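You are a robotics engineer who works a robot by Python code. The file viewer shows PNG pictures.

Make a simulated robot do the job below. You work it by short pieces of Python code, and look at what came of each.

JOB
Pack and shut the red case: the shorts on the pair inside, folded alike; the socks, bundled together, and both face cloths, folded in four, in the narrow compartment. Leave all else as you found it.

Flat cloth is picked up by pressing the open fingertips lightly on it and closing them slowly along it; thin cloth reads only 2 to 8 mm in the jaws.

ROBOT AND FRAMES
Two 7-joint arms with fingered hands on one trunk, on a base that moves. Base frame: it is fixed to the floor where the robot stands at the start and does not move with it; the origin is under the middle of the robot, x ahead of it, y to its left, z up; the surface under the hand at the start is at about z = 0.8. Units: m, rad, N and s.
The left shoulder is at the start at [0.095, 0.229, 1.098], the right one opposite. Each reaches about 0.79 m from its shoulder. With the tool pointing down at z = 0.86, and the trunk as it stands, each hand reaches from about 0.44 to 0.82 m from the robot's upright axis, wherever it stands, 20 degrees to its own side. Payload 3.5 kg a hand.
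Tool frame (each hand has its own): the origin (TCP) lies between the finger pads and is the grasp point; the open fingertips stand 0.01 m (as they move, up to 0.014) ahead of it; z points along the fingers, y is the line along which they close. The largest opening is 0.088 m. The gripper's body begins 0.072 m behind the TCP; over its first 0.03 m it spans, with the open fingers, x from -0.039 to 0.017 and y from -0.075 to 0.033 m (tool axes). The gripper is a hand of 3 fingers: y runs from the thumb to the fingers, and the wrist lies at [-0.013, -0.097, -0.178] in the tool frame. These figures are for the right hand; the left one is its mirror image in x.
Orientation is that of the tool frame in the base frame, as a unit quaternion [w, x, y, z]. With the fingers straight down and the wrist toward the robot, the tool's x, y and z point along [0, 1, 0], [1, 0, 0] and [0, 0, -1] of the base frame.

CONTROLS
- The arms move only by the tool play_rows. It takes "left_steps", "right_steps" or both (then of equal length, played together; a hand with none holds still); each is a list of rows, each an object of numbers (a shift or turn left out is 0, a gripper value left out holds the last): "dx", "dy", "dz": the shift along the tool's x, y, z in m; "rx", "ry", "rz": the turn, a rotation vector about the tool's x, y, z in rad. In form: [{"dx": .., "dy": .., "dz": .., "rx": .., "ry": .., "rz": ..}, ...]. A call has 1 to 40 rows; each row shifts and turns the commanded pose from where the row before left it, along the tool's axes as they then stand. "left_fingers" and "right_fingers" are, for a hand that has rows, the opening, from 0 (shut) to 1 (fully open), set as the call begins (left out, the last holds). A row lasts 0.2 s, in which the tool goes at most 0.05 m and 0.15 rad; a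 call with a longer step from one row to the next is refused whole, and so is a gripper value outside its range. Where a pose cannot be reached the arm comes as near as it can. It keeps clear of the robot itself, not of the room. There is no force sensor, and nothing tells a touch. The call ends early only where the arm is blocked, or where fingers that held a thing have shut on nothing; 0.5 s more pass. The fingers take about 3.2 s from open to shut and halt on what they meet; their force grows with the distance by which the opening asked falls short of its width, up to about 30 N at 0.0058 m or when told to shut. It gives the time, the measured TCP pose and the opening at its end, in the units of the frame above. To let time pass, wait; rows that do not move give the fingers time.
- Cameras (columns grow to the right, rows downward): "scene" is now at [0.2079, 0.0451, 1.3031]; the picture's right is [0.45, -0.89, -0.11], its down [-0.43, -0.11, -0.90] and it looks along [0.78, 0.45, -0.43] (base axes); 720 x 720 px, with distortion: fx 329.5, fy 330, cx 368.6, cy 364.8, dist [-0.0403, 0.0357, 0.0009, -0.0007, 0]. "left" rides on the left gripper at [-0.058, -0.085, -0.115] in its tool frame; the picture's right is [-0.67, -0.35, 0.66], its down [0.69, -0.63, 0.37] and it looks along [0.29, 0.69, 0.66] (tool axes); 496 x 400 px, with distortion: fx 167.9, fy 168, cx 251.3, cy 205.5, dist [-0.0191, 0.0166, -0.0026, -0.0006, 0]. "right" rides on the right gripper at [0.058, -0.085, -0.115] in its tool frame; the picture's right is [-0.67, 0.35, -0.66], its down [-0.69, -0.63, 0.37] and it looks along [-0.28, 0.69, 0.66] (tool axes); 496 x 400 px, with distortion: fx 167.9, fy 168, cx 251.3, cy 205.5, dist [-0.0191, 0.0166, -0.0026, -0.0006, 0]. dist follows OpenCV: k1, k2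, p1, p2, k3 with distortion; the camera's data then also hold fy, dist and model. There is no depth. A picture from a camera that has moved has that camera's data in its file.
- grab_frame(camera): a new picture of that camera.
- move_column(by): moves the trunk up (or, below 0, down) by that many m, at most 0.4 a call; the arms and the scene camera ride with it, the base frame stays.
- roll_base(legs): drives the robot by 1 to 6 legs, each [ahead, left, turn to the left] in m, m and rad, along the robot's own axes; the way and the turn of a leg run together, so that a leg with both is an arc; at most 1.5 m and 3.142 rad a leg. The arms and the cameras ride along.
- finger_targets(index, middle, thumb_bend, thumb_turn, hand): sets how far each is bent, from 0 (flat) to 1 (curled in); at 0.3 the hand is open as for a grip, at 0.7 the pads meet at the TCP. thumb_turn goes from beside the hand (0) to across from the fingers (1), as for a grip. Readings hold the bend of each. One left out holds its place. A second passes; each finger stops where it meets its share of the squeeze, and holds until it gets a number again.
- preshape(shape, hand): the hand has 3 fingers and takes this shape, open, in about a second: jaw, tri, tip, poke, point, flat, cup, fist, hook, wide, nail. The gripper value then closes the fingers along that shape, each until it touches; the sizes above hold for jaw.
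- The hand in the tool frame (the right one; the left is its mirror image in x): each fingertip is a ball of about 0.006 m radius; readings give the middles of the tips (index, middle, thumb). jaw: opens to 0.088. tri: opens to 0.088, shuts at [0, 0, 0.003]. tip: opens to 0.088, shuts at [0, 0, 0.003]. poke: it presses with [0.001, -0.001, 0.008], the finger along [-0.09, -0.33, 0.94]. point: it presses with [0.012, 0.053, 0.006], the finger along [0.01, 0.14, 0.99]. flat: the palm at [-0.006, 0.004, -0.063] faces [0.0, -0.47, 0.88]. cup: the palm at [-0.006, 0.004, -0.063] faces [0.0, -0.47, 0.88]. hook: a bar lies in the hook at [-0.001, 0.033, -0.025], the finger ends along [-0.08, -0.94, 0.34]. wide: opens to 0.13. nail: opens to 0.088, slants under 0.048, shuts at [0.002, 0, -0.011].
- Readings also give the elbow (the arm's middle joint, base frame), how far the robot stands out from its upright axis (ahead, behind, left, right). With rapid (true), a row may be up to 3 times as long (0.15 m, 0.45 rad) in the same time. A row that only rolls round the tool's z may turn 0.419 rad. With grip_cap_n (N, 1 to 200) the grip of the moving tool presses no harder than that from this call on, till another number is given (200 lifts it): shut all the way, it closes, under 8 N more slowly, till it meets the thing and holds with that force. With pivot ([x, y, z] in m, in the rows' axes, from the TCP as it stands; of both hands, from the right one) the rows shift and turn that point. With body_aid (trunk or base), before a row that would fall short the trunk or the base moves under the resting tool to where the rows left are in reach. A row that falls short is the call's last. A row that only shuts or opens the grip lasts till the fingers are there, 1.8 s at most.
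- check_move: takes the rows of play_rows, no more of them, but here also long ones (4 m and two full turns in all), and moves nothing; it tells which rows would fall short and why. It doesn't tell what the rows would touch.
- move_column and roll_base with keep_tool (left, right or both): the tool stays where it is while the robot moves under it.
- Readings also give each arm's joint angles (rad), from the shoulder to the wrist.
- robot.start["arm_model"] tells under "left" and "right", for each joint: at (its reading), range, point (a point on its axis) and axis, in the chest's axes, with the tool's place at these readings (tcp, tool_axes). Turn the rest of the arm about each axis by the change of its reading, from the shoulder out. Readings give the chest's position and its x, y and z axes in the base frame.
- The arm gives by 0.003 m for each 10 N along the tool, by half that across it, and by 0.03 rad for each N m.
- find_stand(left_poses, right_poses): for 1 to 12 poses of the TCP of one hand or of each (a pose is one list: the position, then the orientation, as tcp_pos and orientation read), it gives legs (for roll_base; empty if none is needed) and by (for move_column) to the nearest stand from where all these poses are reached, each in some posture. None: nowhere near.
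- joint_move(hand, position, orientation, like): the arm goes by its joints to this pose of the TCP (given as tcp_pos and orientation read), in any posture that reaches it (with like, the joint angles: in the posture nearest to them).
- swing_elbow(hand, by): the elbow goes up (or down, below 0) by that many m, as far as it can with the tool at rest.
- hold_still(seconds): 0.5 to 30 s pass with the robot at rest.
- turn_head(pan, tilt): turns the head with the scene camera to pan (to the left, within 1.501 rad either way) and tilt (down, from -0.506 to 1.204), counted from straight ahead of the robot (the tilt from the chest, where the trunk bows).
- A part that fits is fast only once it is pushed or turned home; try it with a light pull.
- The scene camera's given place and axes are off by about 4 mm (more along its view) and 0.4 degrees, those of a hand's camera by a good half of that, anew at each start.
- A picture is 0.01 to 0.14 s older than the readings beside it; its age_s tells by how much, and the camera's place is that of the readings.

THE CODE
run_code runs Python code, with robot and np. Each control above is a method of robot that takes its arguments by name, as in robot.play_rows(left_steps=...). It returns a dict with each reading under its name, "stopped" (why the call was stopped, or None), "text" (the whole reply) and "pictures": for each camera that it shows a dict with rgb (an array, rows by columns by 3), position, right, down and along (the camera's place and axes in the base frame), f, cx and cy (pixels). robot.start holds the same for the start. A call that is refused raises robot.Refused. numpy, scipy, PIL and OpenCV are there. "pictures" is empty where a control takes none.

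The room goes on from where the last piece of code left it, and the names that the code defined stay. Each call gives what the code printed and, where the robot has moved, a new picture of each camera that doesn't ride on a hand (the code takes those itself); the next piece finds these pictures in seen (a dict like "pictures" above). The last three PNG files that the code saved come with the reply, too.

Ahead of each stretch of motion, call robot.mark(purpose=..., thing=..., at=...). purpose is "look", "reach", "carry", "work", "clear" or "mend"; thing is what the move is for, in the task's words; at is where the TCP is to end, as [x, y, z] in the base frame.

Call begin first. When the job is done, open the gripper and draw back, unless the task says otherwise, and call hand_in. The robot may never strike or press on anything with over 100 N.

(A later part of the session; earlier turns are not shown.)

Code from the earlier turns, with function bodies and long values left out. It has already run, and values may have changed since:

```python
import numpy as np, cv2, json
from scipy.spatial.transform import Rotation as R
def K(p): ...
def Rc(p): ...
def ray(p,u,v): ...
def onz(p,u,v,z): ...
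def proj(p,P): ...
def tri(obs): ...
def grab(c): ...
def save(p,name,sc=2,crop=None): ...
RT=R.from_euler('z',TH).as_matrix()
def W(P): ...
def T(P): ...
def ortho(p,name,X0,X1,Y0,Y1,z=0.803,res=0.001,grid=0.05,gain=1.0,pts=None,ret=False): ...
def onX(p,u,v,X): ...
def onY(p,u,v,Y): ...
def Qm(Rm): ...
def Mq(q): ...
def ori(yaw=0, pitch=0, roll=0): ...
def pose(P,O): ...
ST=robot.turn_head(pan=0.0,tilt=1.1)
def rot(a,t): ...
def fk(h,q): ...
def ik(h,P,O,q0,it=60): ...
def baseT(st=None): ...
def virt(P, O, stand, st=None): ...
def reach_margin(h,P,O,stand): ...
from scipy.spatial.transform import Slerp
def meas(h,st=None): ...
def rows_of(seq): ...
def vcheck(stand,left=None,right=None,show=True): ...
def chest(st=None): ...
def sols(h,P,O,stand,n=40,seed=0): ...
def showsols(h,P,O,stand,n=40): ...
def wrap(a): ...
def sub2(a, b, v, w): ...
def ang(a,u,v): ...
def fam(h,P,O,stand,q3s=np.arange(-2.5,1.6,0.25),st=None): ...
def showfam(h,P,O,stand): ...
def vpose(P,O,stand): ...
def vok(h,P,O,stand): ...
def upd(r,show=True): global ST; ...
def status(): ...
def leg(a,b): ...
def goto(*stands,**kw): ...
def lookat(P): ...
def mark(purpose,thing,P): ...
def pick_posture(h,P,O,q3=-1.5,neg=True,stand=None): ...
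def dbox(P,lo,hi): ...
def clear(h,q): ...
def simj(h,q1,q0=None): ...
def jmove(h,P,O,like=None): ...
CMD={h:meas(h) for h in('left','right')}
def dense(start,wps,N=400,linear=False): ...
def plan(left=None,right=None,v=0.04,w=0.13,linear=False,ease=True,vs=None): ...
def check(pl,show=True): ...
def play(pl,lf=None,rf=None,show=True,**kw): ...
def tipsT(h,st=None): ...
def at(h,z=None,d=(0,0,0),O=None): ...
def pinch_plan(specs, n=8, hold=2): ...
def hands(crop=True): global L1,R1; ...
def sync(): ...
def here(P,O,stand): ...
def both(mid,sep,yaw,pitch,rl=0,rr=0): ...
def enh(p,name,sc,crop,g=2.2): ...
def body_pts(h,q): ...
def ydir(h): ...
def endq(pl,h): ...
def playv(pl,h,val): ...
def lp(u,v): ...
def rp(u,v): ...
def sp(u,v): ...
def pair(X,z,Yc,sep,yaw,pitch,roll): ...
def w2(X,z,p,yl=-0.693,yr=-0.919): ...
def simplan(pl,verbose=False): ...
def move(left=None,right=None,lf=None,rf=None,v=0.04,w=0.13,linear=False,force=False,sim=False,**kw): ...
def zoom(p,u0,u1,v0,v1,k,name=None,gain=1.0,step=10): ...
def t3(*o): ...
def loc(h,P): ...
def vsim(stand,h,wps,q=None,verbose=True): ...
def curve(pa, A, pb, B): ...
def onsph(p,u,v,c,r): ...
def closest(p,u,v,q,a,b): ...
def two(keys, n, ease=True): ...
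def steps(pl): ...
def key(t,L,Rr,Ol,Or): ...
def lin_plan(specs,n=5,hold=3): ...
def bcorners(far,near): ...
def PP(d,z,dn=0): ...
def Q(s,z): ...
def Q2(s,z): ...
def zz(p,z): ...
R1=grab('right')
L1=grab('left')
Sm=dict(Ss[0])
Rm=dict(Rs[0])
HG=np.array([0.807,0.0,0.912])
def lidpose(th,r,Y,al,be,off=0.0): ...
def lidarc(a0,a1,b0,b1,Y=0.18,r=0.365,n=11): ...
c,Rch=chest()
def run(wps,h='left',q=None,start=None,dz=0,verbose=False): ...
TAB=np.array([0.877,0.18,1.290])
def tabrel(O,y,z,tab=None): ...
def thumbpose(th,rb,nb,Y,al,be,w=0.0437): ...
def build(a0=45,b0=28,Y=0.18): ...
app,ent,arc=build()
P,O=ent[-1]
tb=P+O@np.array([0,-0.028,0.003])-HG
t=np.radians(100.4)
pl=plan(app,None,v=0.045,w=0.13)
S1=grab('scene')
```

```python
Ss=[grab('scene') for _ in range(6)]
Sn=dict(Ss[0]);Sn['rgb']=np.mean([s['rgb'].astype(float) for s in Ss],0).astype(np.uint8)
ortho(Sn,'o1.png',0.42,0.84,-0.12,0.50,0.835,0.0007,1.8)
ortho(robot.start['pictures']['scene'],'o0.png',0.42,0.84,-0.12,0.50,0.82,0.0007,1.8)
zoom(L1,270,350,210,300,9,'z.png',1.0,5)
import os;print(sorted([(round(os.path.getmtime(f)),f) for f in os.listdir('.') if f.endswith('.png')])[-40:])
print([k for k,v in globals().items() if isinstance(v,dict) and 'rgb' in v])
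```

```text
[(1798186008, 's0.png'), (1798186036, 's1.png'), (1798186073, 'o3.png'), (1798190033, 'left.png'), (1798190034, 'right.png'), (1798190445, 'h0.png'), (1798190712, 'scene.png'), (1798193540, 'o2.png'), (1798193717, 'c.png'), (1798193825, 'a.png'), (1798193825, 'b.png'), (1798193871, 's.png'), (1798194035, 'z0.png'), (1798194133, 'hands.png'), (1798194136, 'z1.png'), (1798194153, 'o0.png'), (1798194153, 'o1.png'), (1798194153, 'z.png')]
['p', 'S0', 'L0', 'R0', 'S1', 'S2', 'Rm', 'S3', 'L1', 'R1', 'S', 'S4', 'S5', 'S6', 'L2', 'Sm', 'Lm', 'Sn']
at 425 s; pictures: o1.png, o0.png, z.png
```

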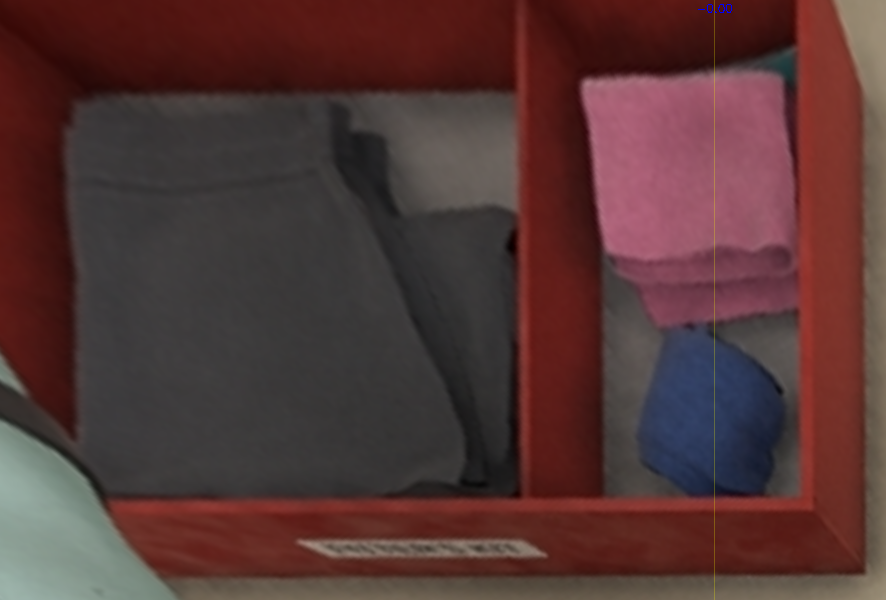

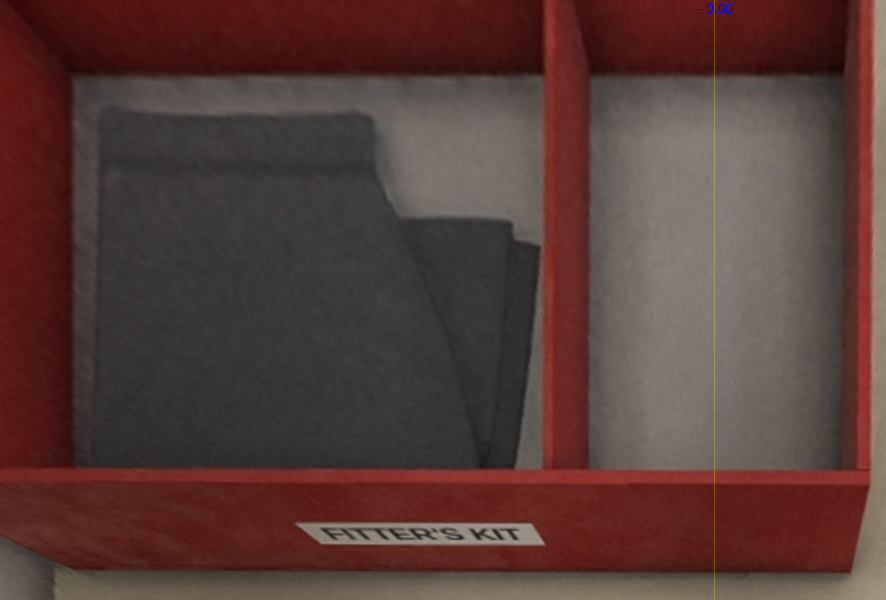

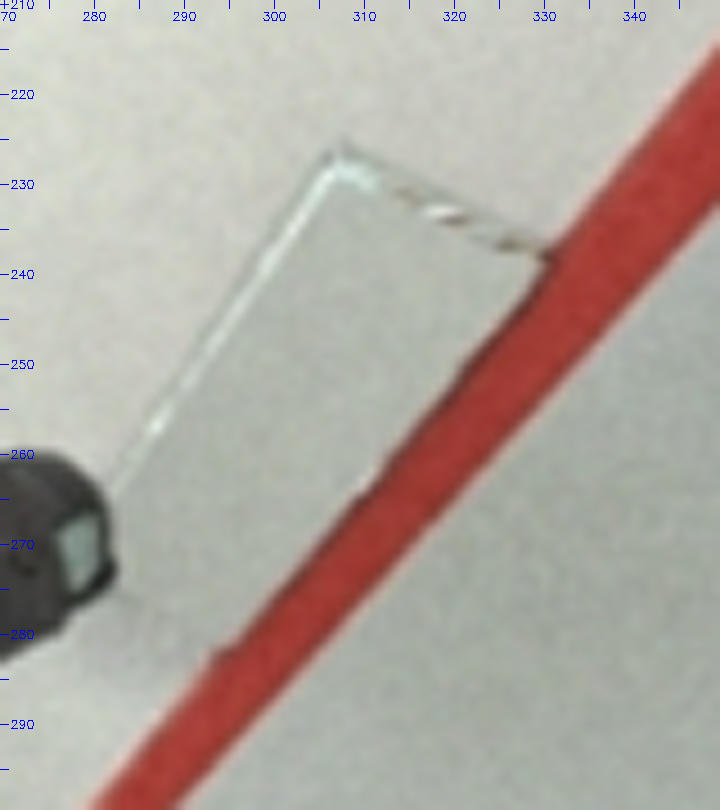

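```python
t3((L1,307.3,226.8),(Sm,343.8,71.5),(Rm,374.5,71))
t3((L1,307.3,226.8),(Rm,374.5,71))
t3((L1,307.3,226.8),(Sm,343.8,71.5))
t3((L1,331,237.5),(Sm,343.5,89.5),(Rm,366,74.5))
t3((L1,294.5,282),(Sm,308.6,85.3),(Rm,358.7,66))
t3((L1,245.5,342.8),(Sm,218.5,74.3),(Rm,338,45))
print(T(onz(L1,307.3,226.8,1.29)))
```

```text
[0.8721 0.1443 1.2889] [0.0034, 0.0038, 0.0011]
[0.8702 0.1407 1.2873] [0.0009, 0.0009]
[0.8395 0.1231 1.2987] [0.002, 0.002]
[0.8673 0.1444 1.2645] [0.0033, 0.004, 0.0012]
[0.8687 0.2259 1.265 ] [0.0034, 0.0036, 0.0022]
[0.8702 0.4747 1.2615] [0.0041, 0.0033, 0.0011]
[0.8617 0.1358 1.29  ]
at 425 s; pictures: none, as the robot has not moved
```

```python
TAB=np.array([0.872,0.178,1.288]);HG=np.array([0.806,0,0.912])
O=CMD['left'][1]
ent=[tabrel(O,0.004,0.012),tabrel(O,0.019,-0.018)]
pl=plan(ent,None,v=0.022);print(check(pl))
mark('reach','lid of the red case',ent[-1][0])
play(pl)
print(tipsT('left'))
hands(False)
zoom(L1,200,340,170,310,6,'z.png',1.0,5)
zoom(R1,335,415,25,105,10,'z1.png',1.0,5)
```

```text
['every row is in reach']
True
left [0.8657 0.1863 1.2645] err mm [ 0.4 -0.2  0.4] rot 0.003 w 0.0437 elb [0.42 0.07 1.25] q [ 1.34  0.9  -0.41  0.74  0.67 -0.86  0.27]
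[[0.8916 0.1834 1.2763]
 [0.8867 0.1958 1.2812]
 [0.8433 0.1871 1.2475]]
at 427 s; pictures: scene, hands.png, z.png, z1.png
```

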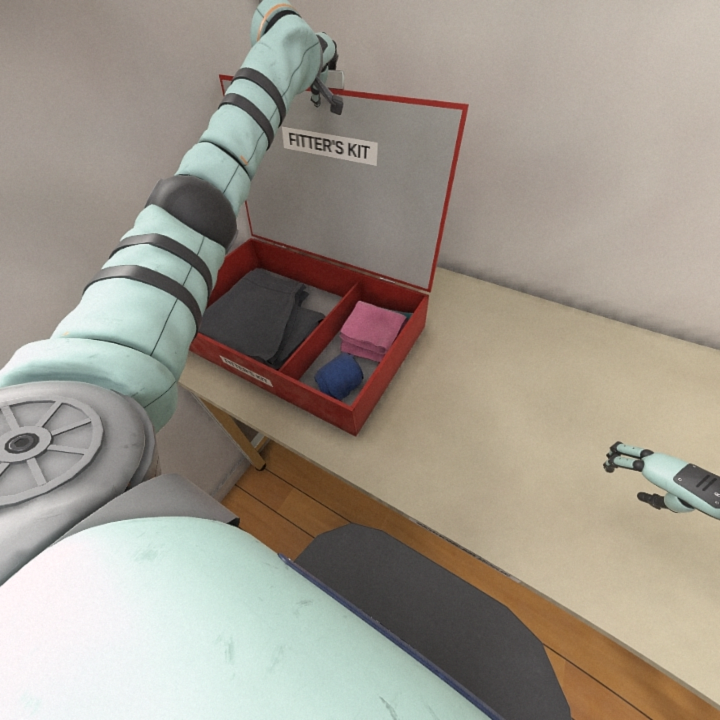

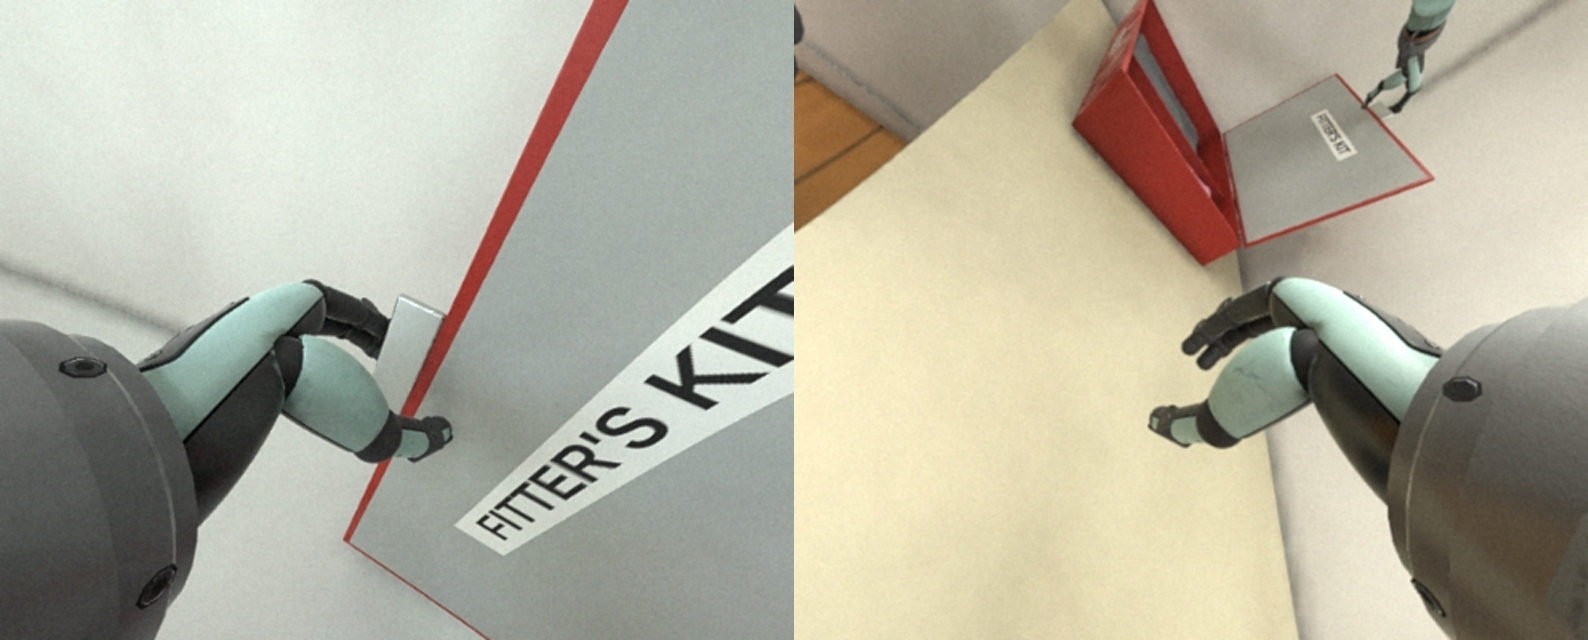

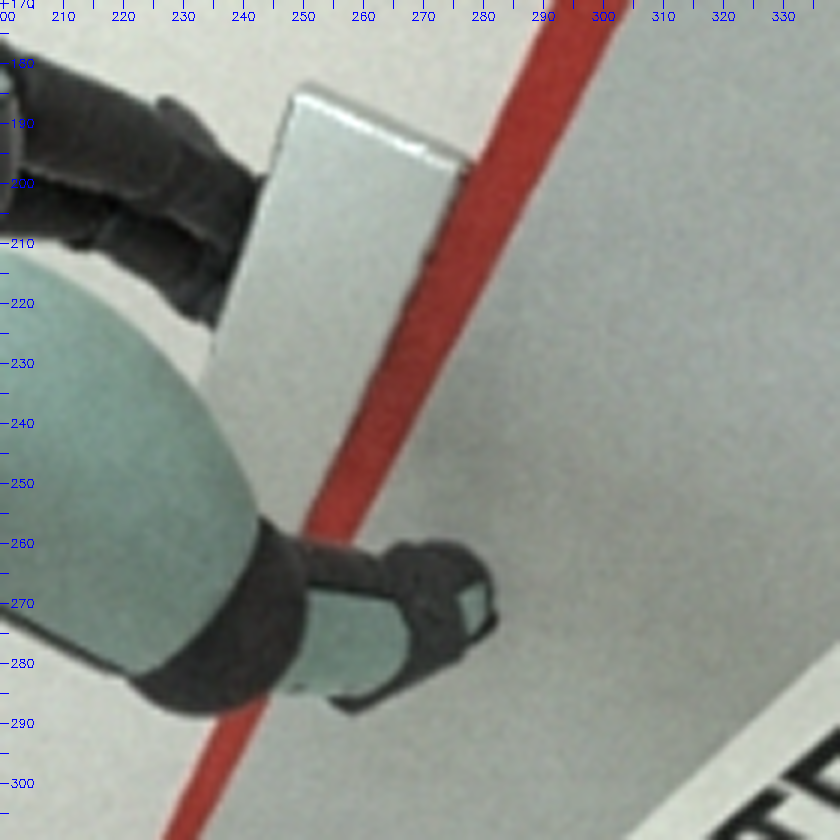

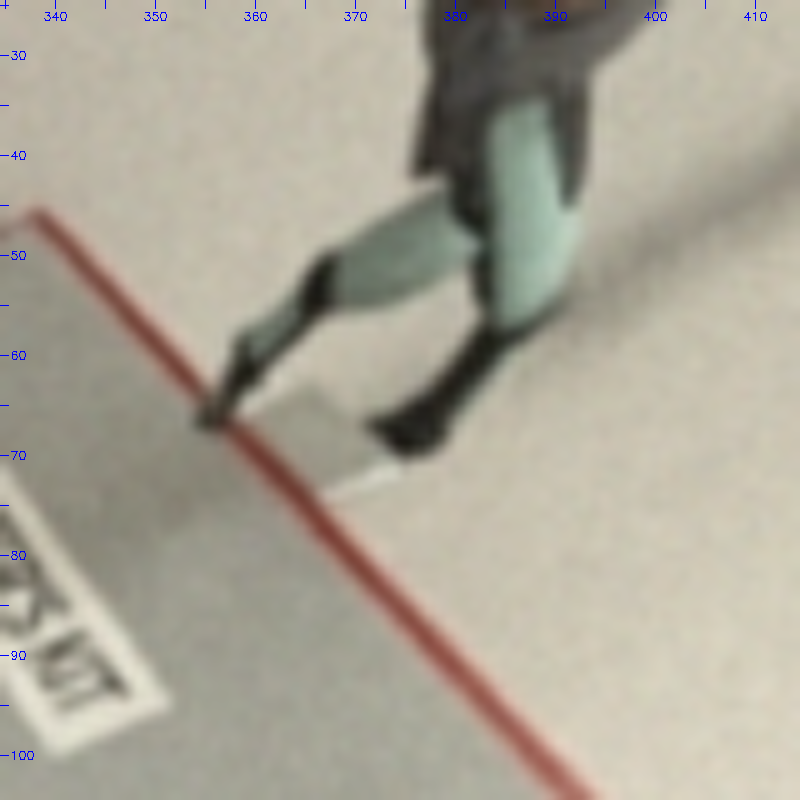

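```python
b0=28;Y=0.186
keys=[(95,0.335,-0.020,42,b0),(88,0.336,-0.019,36,b0-1),(80,0.340,-0.015,28,b0-4),(72,0.344,-0.011,21,b0-6.5),(64,0.348,-0.009,13,b0-9),(56,0.351,-0.009,6,b0-12),(48,0.353,-0.009,-1,b0-14.5),(40,0.355,-0.009,-7.5,b0-17),(32,0.356,-0.009,-13.5,b0-20),(24,0.358,-0.009,-19.5,5),(16,0.360,-0.009,-25,3),(9,0.364,-0.009,-29,1)]
arc=[thumbpose(th,rb,nb,Y,al,be) for th,rb,nb,al,be in keys]
pl=plan(arc[:5],None,v=0.024,w=0.1);print(len(pl['left']),check(pl))
mark('work','lid of the red case',thumbpose(0,0.371,-0.012,Y,-33,0)[0])
play(pl)
print(tipsT('left'))
hands(False)
zoom(L1,200,340,170,310,6,'z.png',1.0,5)
```

```text
['every row is in reach']
11 True
left [0.6656 0.185  1.2401] err mm [ 0.3  0.  -0.5] rot 0.004 w 0.0437 elb [0.23 0.21 1.19] q [ 0.35  1.39  0.15  1.84  0.96 -1.06  0.78]
[[0.6901 0.1814 1.2544]
 [0.6875 0.1946 1.2578]
 [0.6449 0.185  1.2202]]
at 430 s; pictures: scene, hands.png, z.png
```

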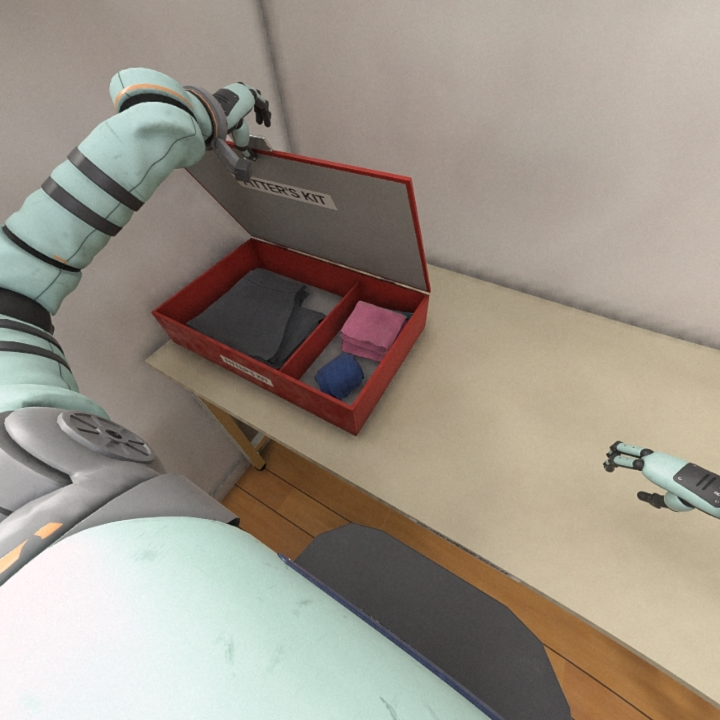

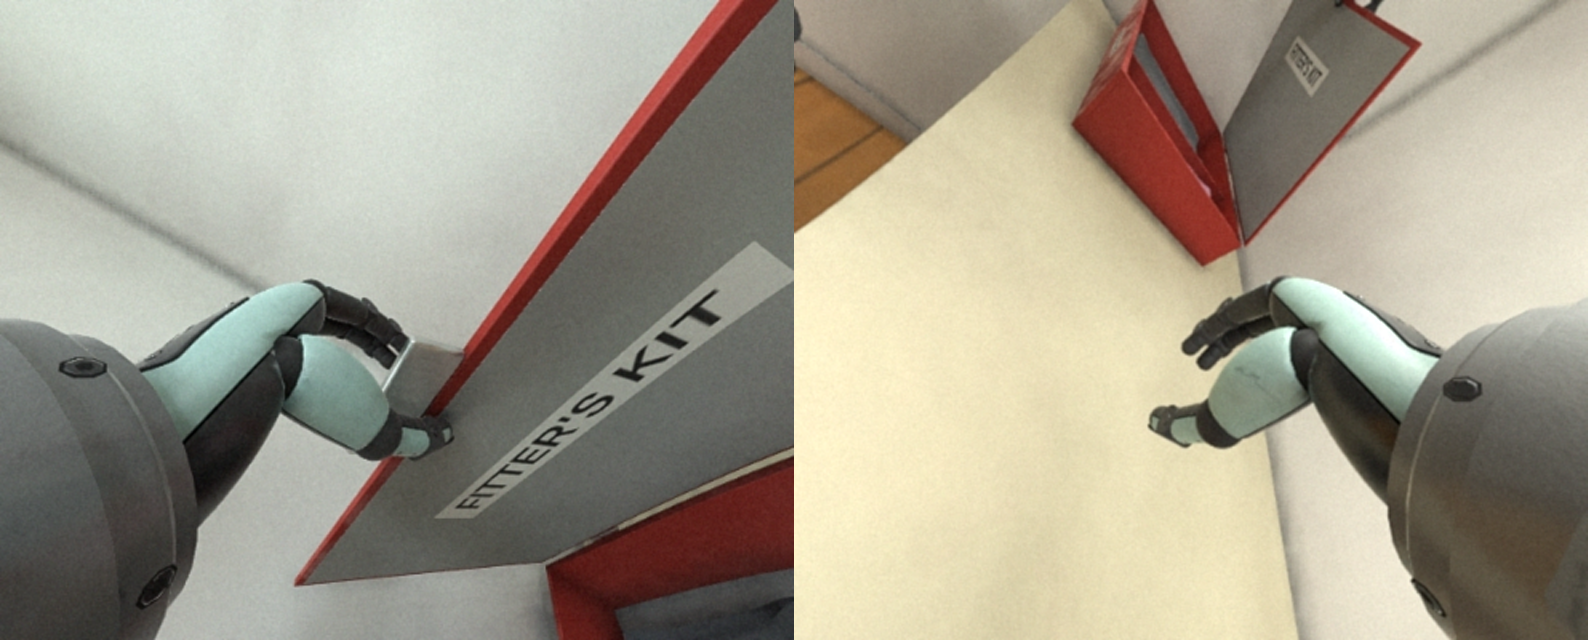

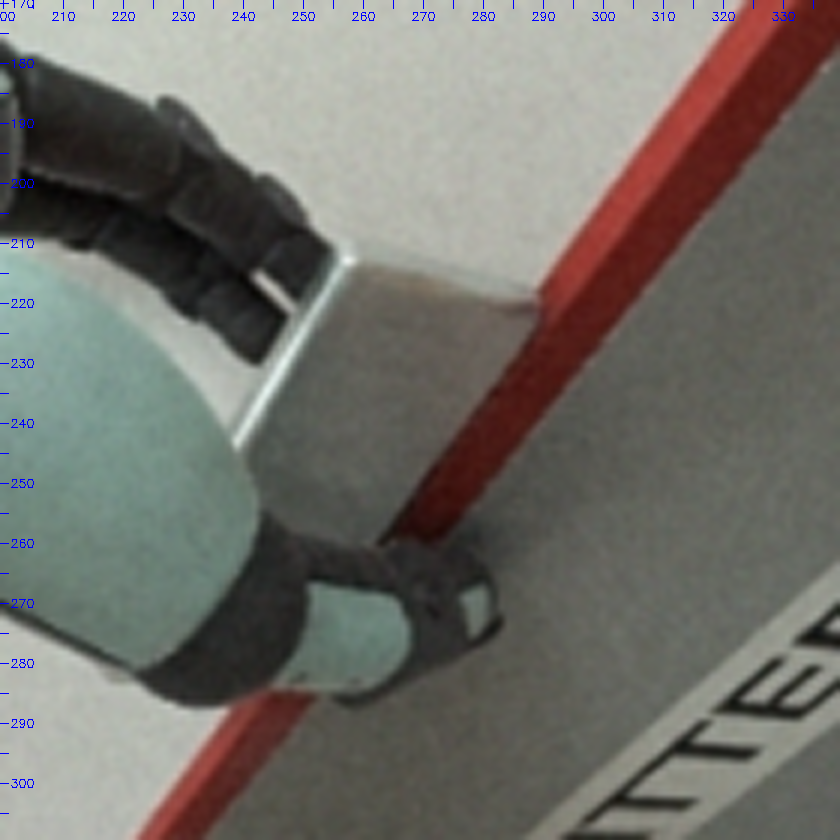

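```python
pl=plan(arc[5:],None,v=0.028,w=0.1);print(len(pl['left']),check(pl))
play(pl)
print(tipsT('left'))
hands(False)
zoom(L1,200,340,170,310,6,'z.png',1.0,5)
S1=grab('scene');zoom(S1,170,310,290,420,6,'z1.png',1.3,5)
```

```text
['every row is in reach']
15 True
left [0.4593 0.1858 0.9827] err mm [-0.6 -0.1 -1.1] rot 0.008 w 0.045 elb [-0.    0.16  1.13] q [-0.75  0.99  0.29  1.95  0.84  0.38 -0.01]
[[0.4788 0.181  1.003 ]
 [0.4789 0.1949 1.0032]
 [0.4433 0.1865 0.9572]]
at 433 s; pictures: scene, hands.png, z.png, z1.png
```

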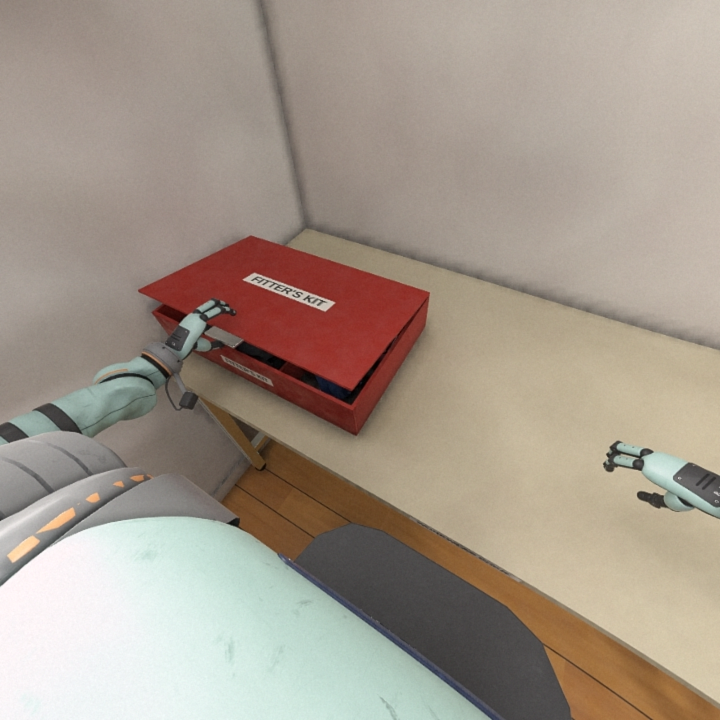

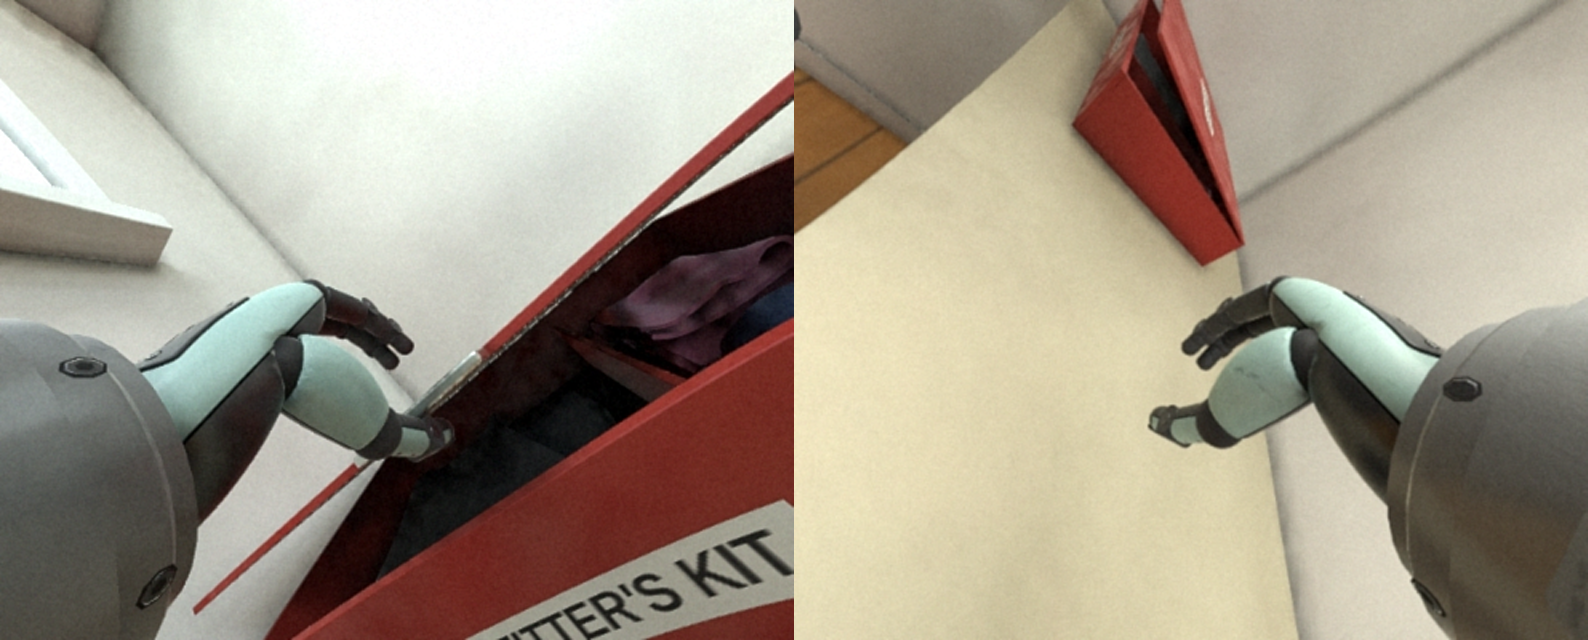

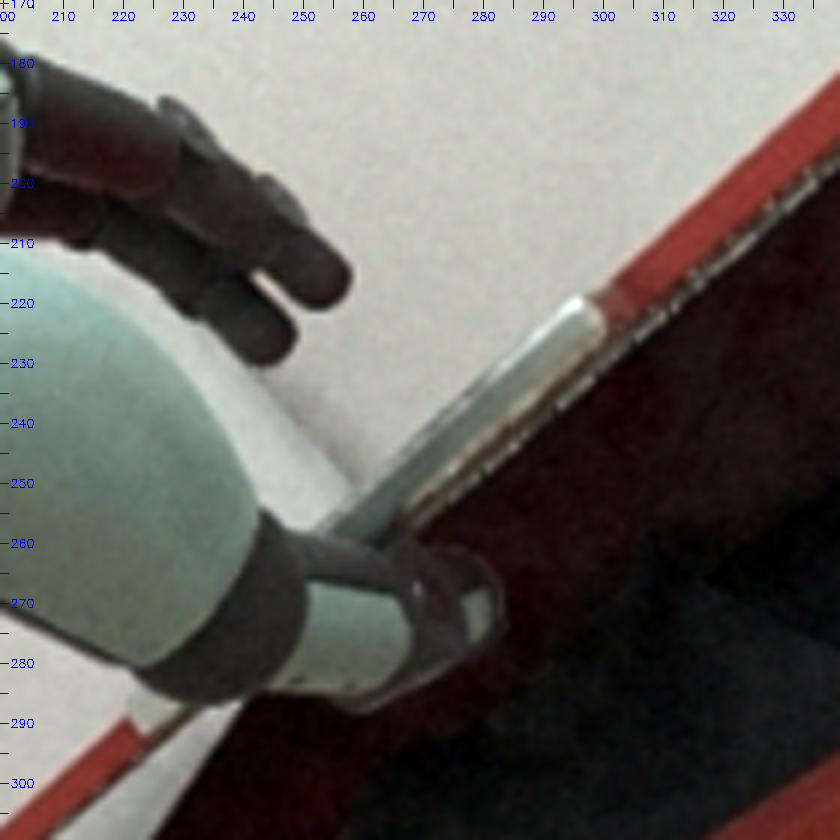

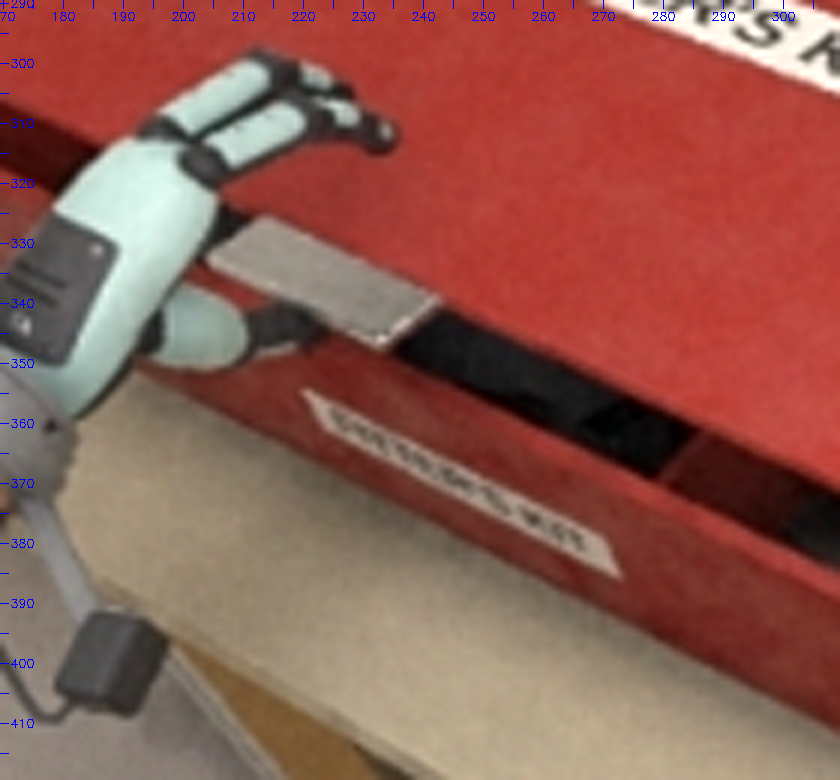

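```python
Ls=[grab('left') for _ in range(10)]
Lg=dict(Ls[0]);m=np.mean([s['rgb'].astype(float) for s in Ls],0);Lg['rgb']=(255*(m/255)**0.6).astype(np.uint8)
zoom(Lg,350,496,120,260,7,'z.png',1.2,10)
print(T(Lg['position']))
for P in [(0.755,-0.063,0.86),(0.736,0.059,0.877),(0.631,0.048,0.865),(0.639,-0.066,0.86),(0.63,-0.077,0.825),(0.615,0.04,0.83)]:
    print(P,np.round(proj(Lg,W(np.array(P))),1))
```

```text
[0.3168 0.1256 0.9836]
(0.755, -0.063, 0.86) [[422.8 161.7]]
(0.736, 0.059, 0.877) [[366.6 199.1]]
(0.631, 0.048, 0.865) [[402.  204.2]]
(0.639, -0.066, 0.86) [[486.4 146.2]]
(0.63, -0.077, 0.825) [[538.8 154.4]]
(0.615, 0.04, 0.83) [[434.8 219.2]]
at 433 s; pictures: z.png
```

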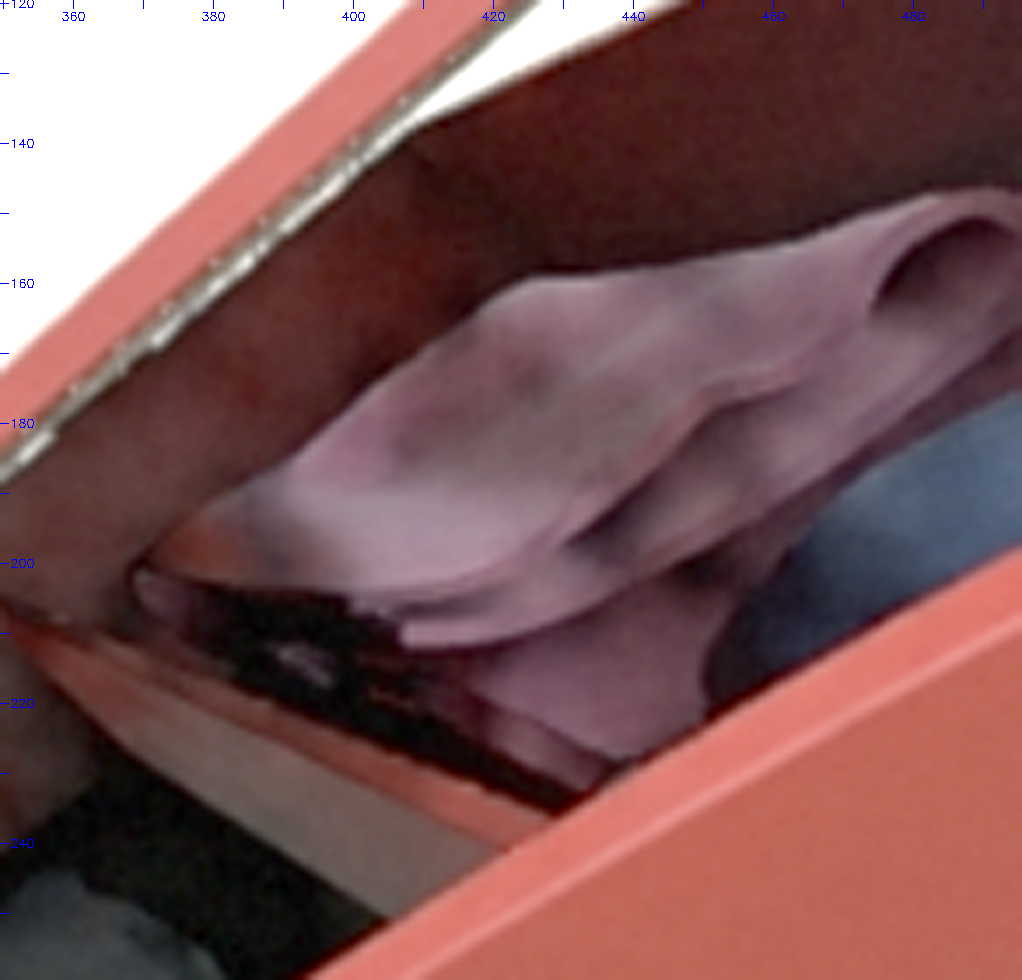

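```python
fw=[T(onz(Lg,u,v,0.909)) for u,v in [(450,237),(490,210)]];print(np.round(fw,4))
Xf=min(0.449,np.mean([p[0] for p in fw]));print(Xf)
assert Xf>0.443
def tb(X,z,pitch):
    O=ori(0,pitch,0);return np.array([X,Y,z])-O@np.array([0,-0.0437/2-0.006,0.003]),O
dn=[tb(Xf-0.0115,0.93,55),tb(Xf-0.0125,0.91,56.5),tb(Xf-0.013,0.893,57)]
pl=plan(dn,None,v=0.012,w=0.1);print(len(pl['left']),check(pl))
play(pl)
print(tipsT('left'))
hands(False)
zoom(L1,200,340,170,310,6,'z.png',1.0,5)
S1=grab('scene');zoom(S1,140,440,220,450,4,'z1.png',1.3)
```

```text
[[0.4387 0.0927 0.909 ]
 [0.4418 0.0712 0.909 ]]
0.44020944564043796
Traceback (most recent call last):
  File "code196", line 3, in <module>
    assert Xf>0.443
           ^^^^^^^^
AssertionError
at 433 s; pictures: none, as the robot has not moved
```

```python
Lh=dict(Ls[0]);Lh['rgb']=m.astype(np.uint8)
zoom(Lh,270,496,180,400,4,'z.png',1.3,10)
zoom(S1,205,285,320,400,11,'z1.png',1.3,5)
print(np.round([T(onz(Lh,450,226.5,z)) for z in (0.909,0.905)],4))
```

```text
[[0.4465 0.0864 0.909 ]
 [0.4535 0.0843 0.905 ]]
at 433 s; pictures: z.png, z1.png
```

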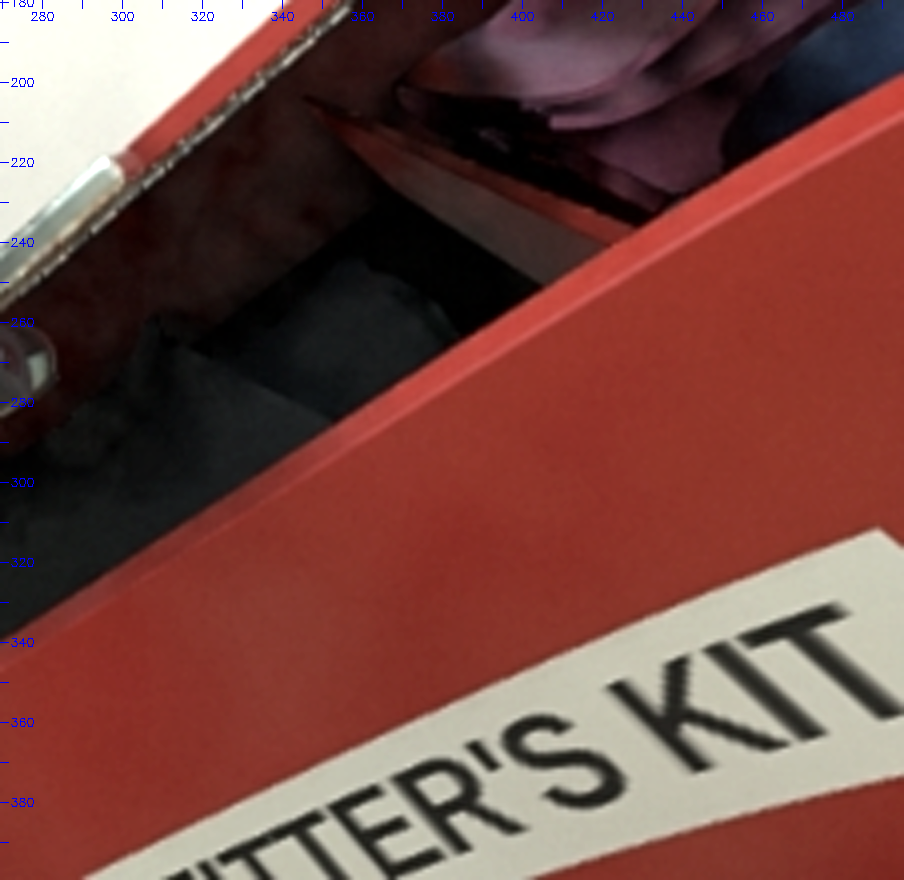

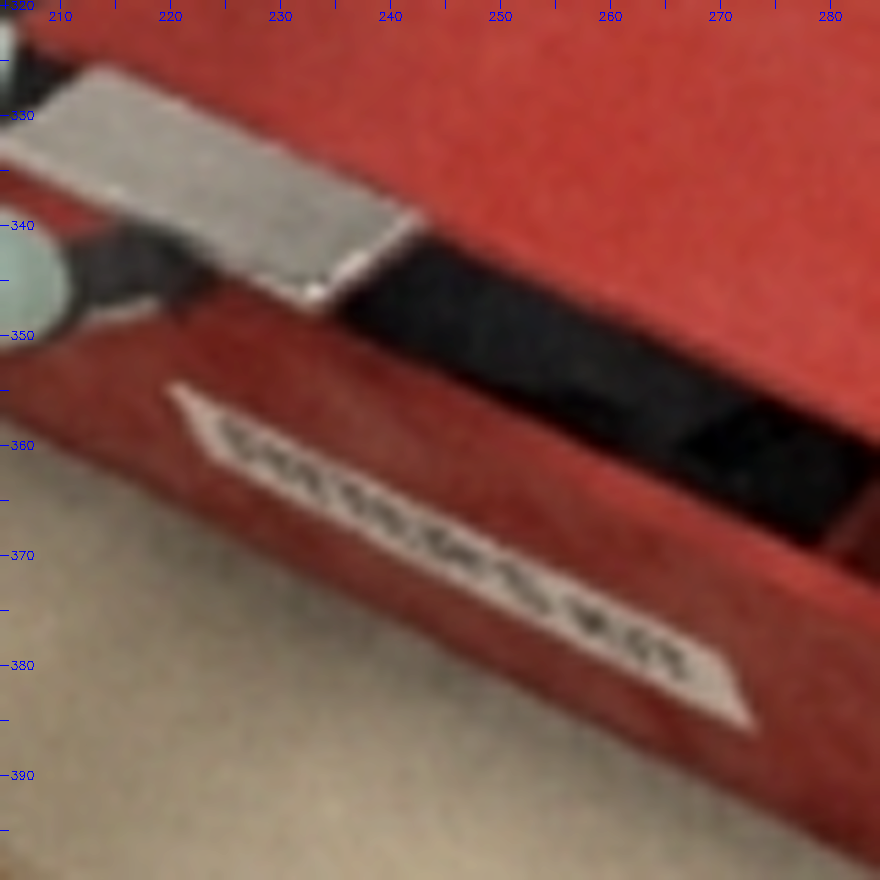

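```python
print('label top right');t3((Lh,489,311.3),(S1,270,378.8))
print('tab tip right');t3((Lh,298,221.5),(S1,233.2,347))
print('tab root right');t3((Lh,302,220),(S1,243,339))
print('thumb',tipsT('left')[2],proj(S1,W(tipsT('left')[2])),proj(Lh,W(tipsT('left')[2])))
```

```text
label top right
[0.4462 0.1097 0.8672] [0.0038, 0.0038]
tab tip right
[0.4277 0.1464 0.9729] [0.0019, 0.0019]
tab root right
[0.4539 0.1479 0.9688] [0.0018, 0.0018]
thumb [0.4433 0.1865 0.9572] [[227.5691 340.3707]] [[273.3606 265.1668]]
at 433 s; pictures: none, as the robot has not moved
```

```python
def tb(X,z,pitch):
    O=ori(0,pitch,0);return np.array([X,Y,z])-O@np.array([0,-0.0437/2-0.006,0.003]),O
dn=[tb(0.4375,0.93,55),tb(0.4362,0.91,56.5),tb(0.436,0.892,57)]
pl=plan(dn,None,v=0.012,w=0.1);print(len(pl['left']),check(pl))
play(pl)
print(tipsT('left'))
hands(False)
zoom(L1,200,340,170,310,6,'z.png',1.0,5)
S1=grab('scene');zoom(S1,140,440,220,450,4,'z1.png',1.3)
```

```text
['every row is in reach']
8 True
left [0.4487 0.1854 0.9166] err mm [ 0.1 -0.6 -0.4] rot 0.003 w 0.0428 elb [0.01 0.15 1.1 ] q [-0.63  0.95  0.04  1.72  0.62  0.72 -0.05]
[[0.4664 0.1806 0.9385]
 [0.4667 0.1945 0.9385]
 [0.4357 0.1853 0.8923]]
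at 436 s; pictures: scene, hands.png, z.png, z1.png
```

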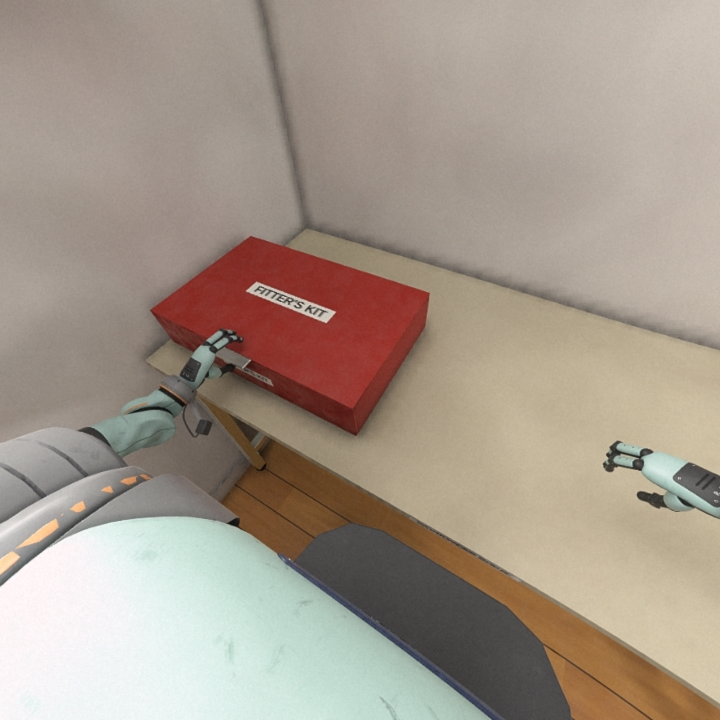

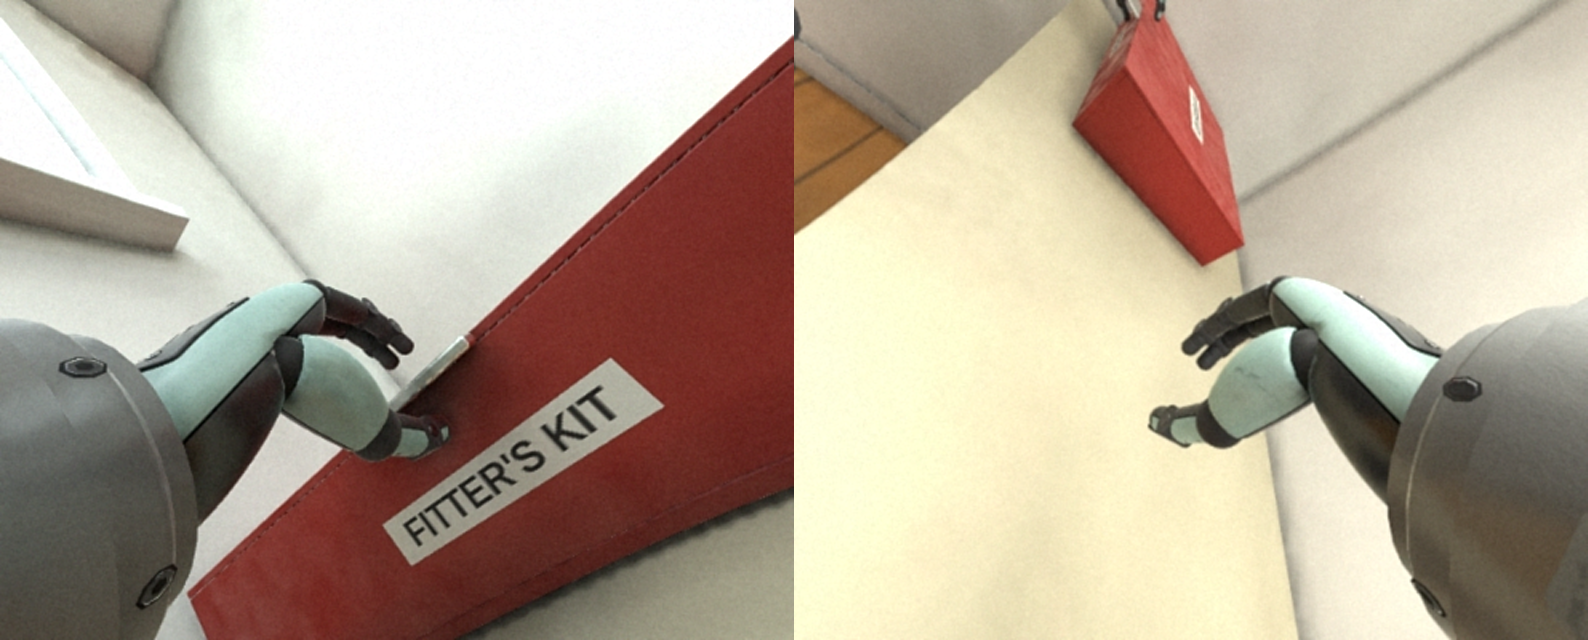

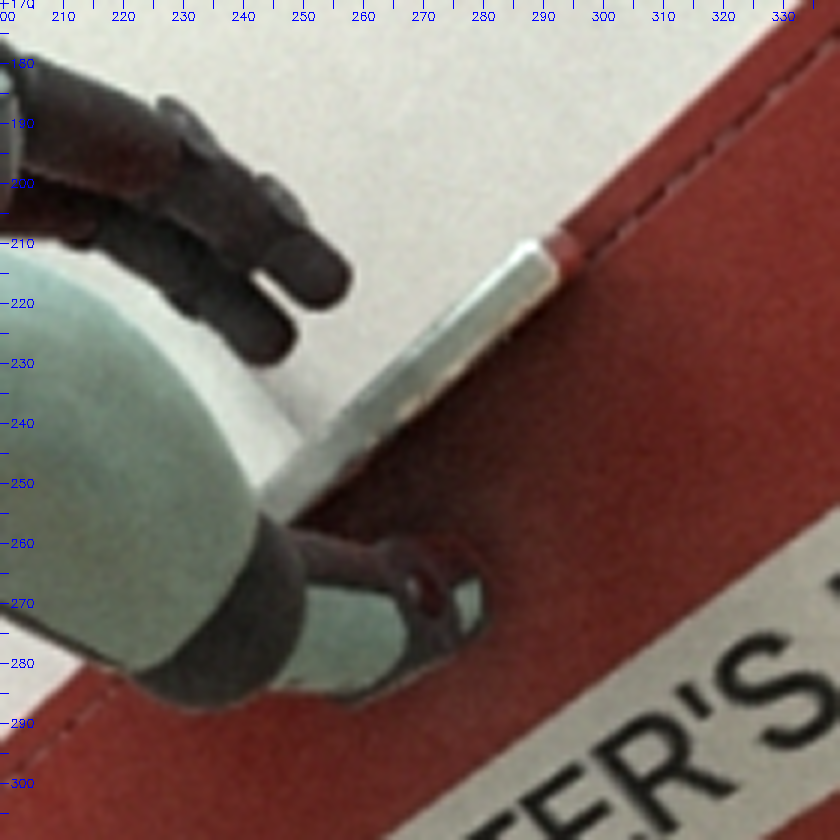

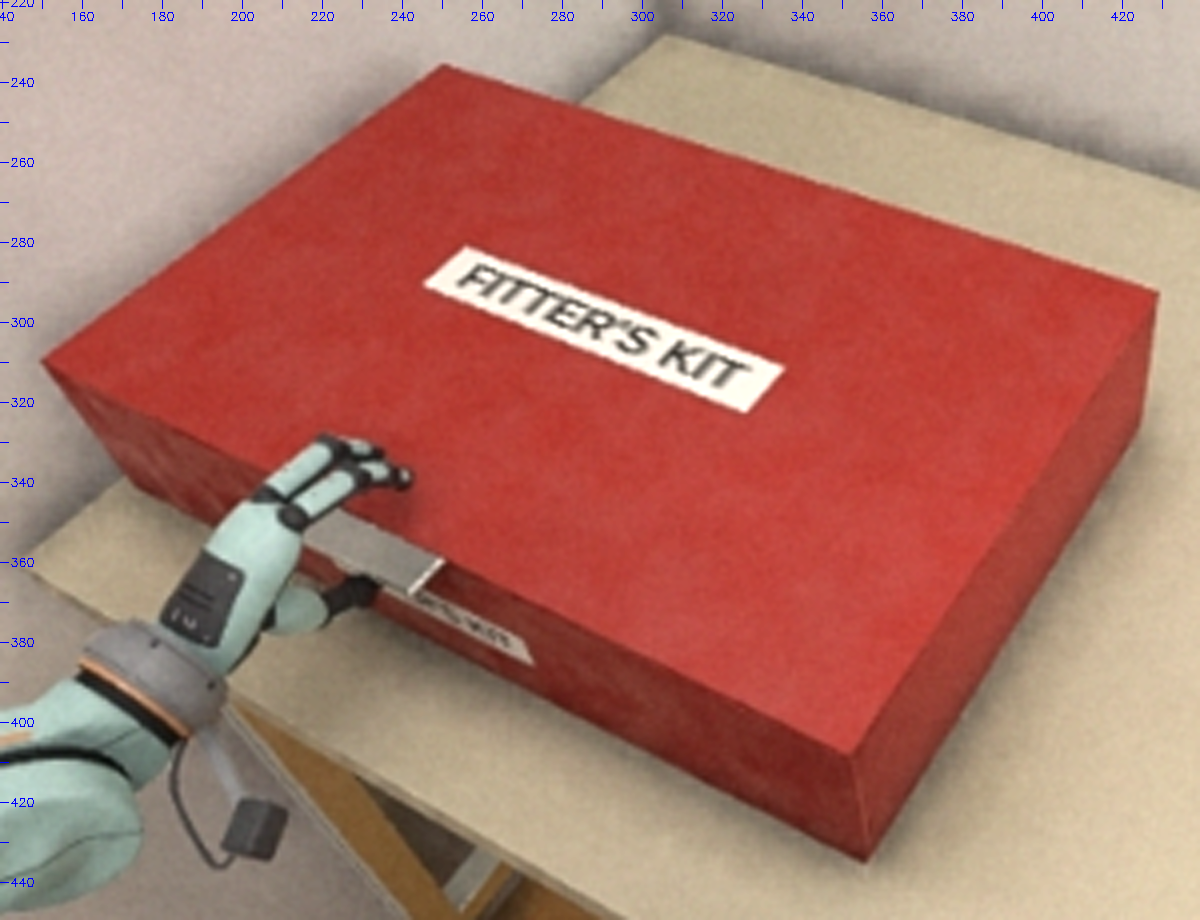

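```python
wps=[(np.array([0.40,0.186,0.917]),ori(0,57,0)),(np.array([0.36,0.186,0.935]),ori(0,56,0)),(np.array([0.335,0.186,0.985]),ori(0,55,0))]
run(wps,verbose=True)
pl=plan(wps,None,v=0.022,w=0.1);pl['right']=[CMD['right']]*len(pl['left'])
print(len(pl['left']));assert check(pl)
mark('clear','red case',wps[-1][0])
play(pl,lf=0.085,rf=0.085)
hands(False)
S1=grab('scene');zoom(S1,140,440,220,450,4,'z1.png',1.3)
```

```text
[0.4   0.186 0.917] e 0.0001 [-0.77  0.95  0.06  1.75  0.56  0.84 -0.06] elb [-0.02  0.15  1.12] wr [0.2  0.2  0.93]
[0.36  0.186 0.935] e 0.0 [-0.94  0.96  0.13  1.83  0.55  0.89 -0.05] elb [-0.04  0.14  1.15] wr [0.16 0.2  0.95]
[0.335 0.186 0.985] e 0.0001 [-1.15  0.96  0.31  1.98  0.57  0.85  0.01] elb [-0.07  0.13  1.2 ] wr [0.13 0.2  1.01]
9
['every row is in reach']
left [0.3343 0.1856 0.9847] err mm [-0.7 -0.4 -0.3] rot 0.003 w 0.0806 elb [-0.07  0.13  1.2 ] q [-1.16  0.97  0.31  1.99  0.59  0.87 -0.02]
right [ 0.5155 -0.5185  0.9574] err mm [ 0.3 -0.5 -0.1] rot 0.002 w 0.0821 elb [ 0.27 -0.84  1.2 ] q [ 0.73  1.4  -1.04  2.23  1.22 -0.55  0.09]
at 438 s; pictures: scene, hands.png, z1.png
```

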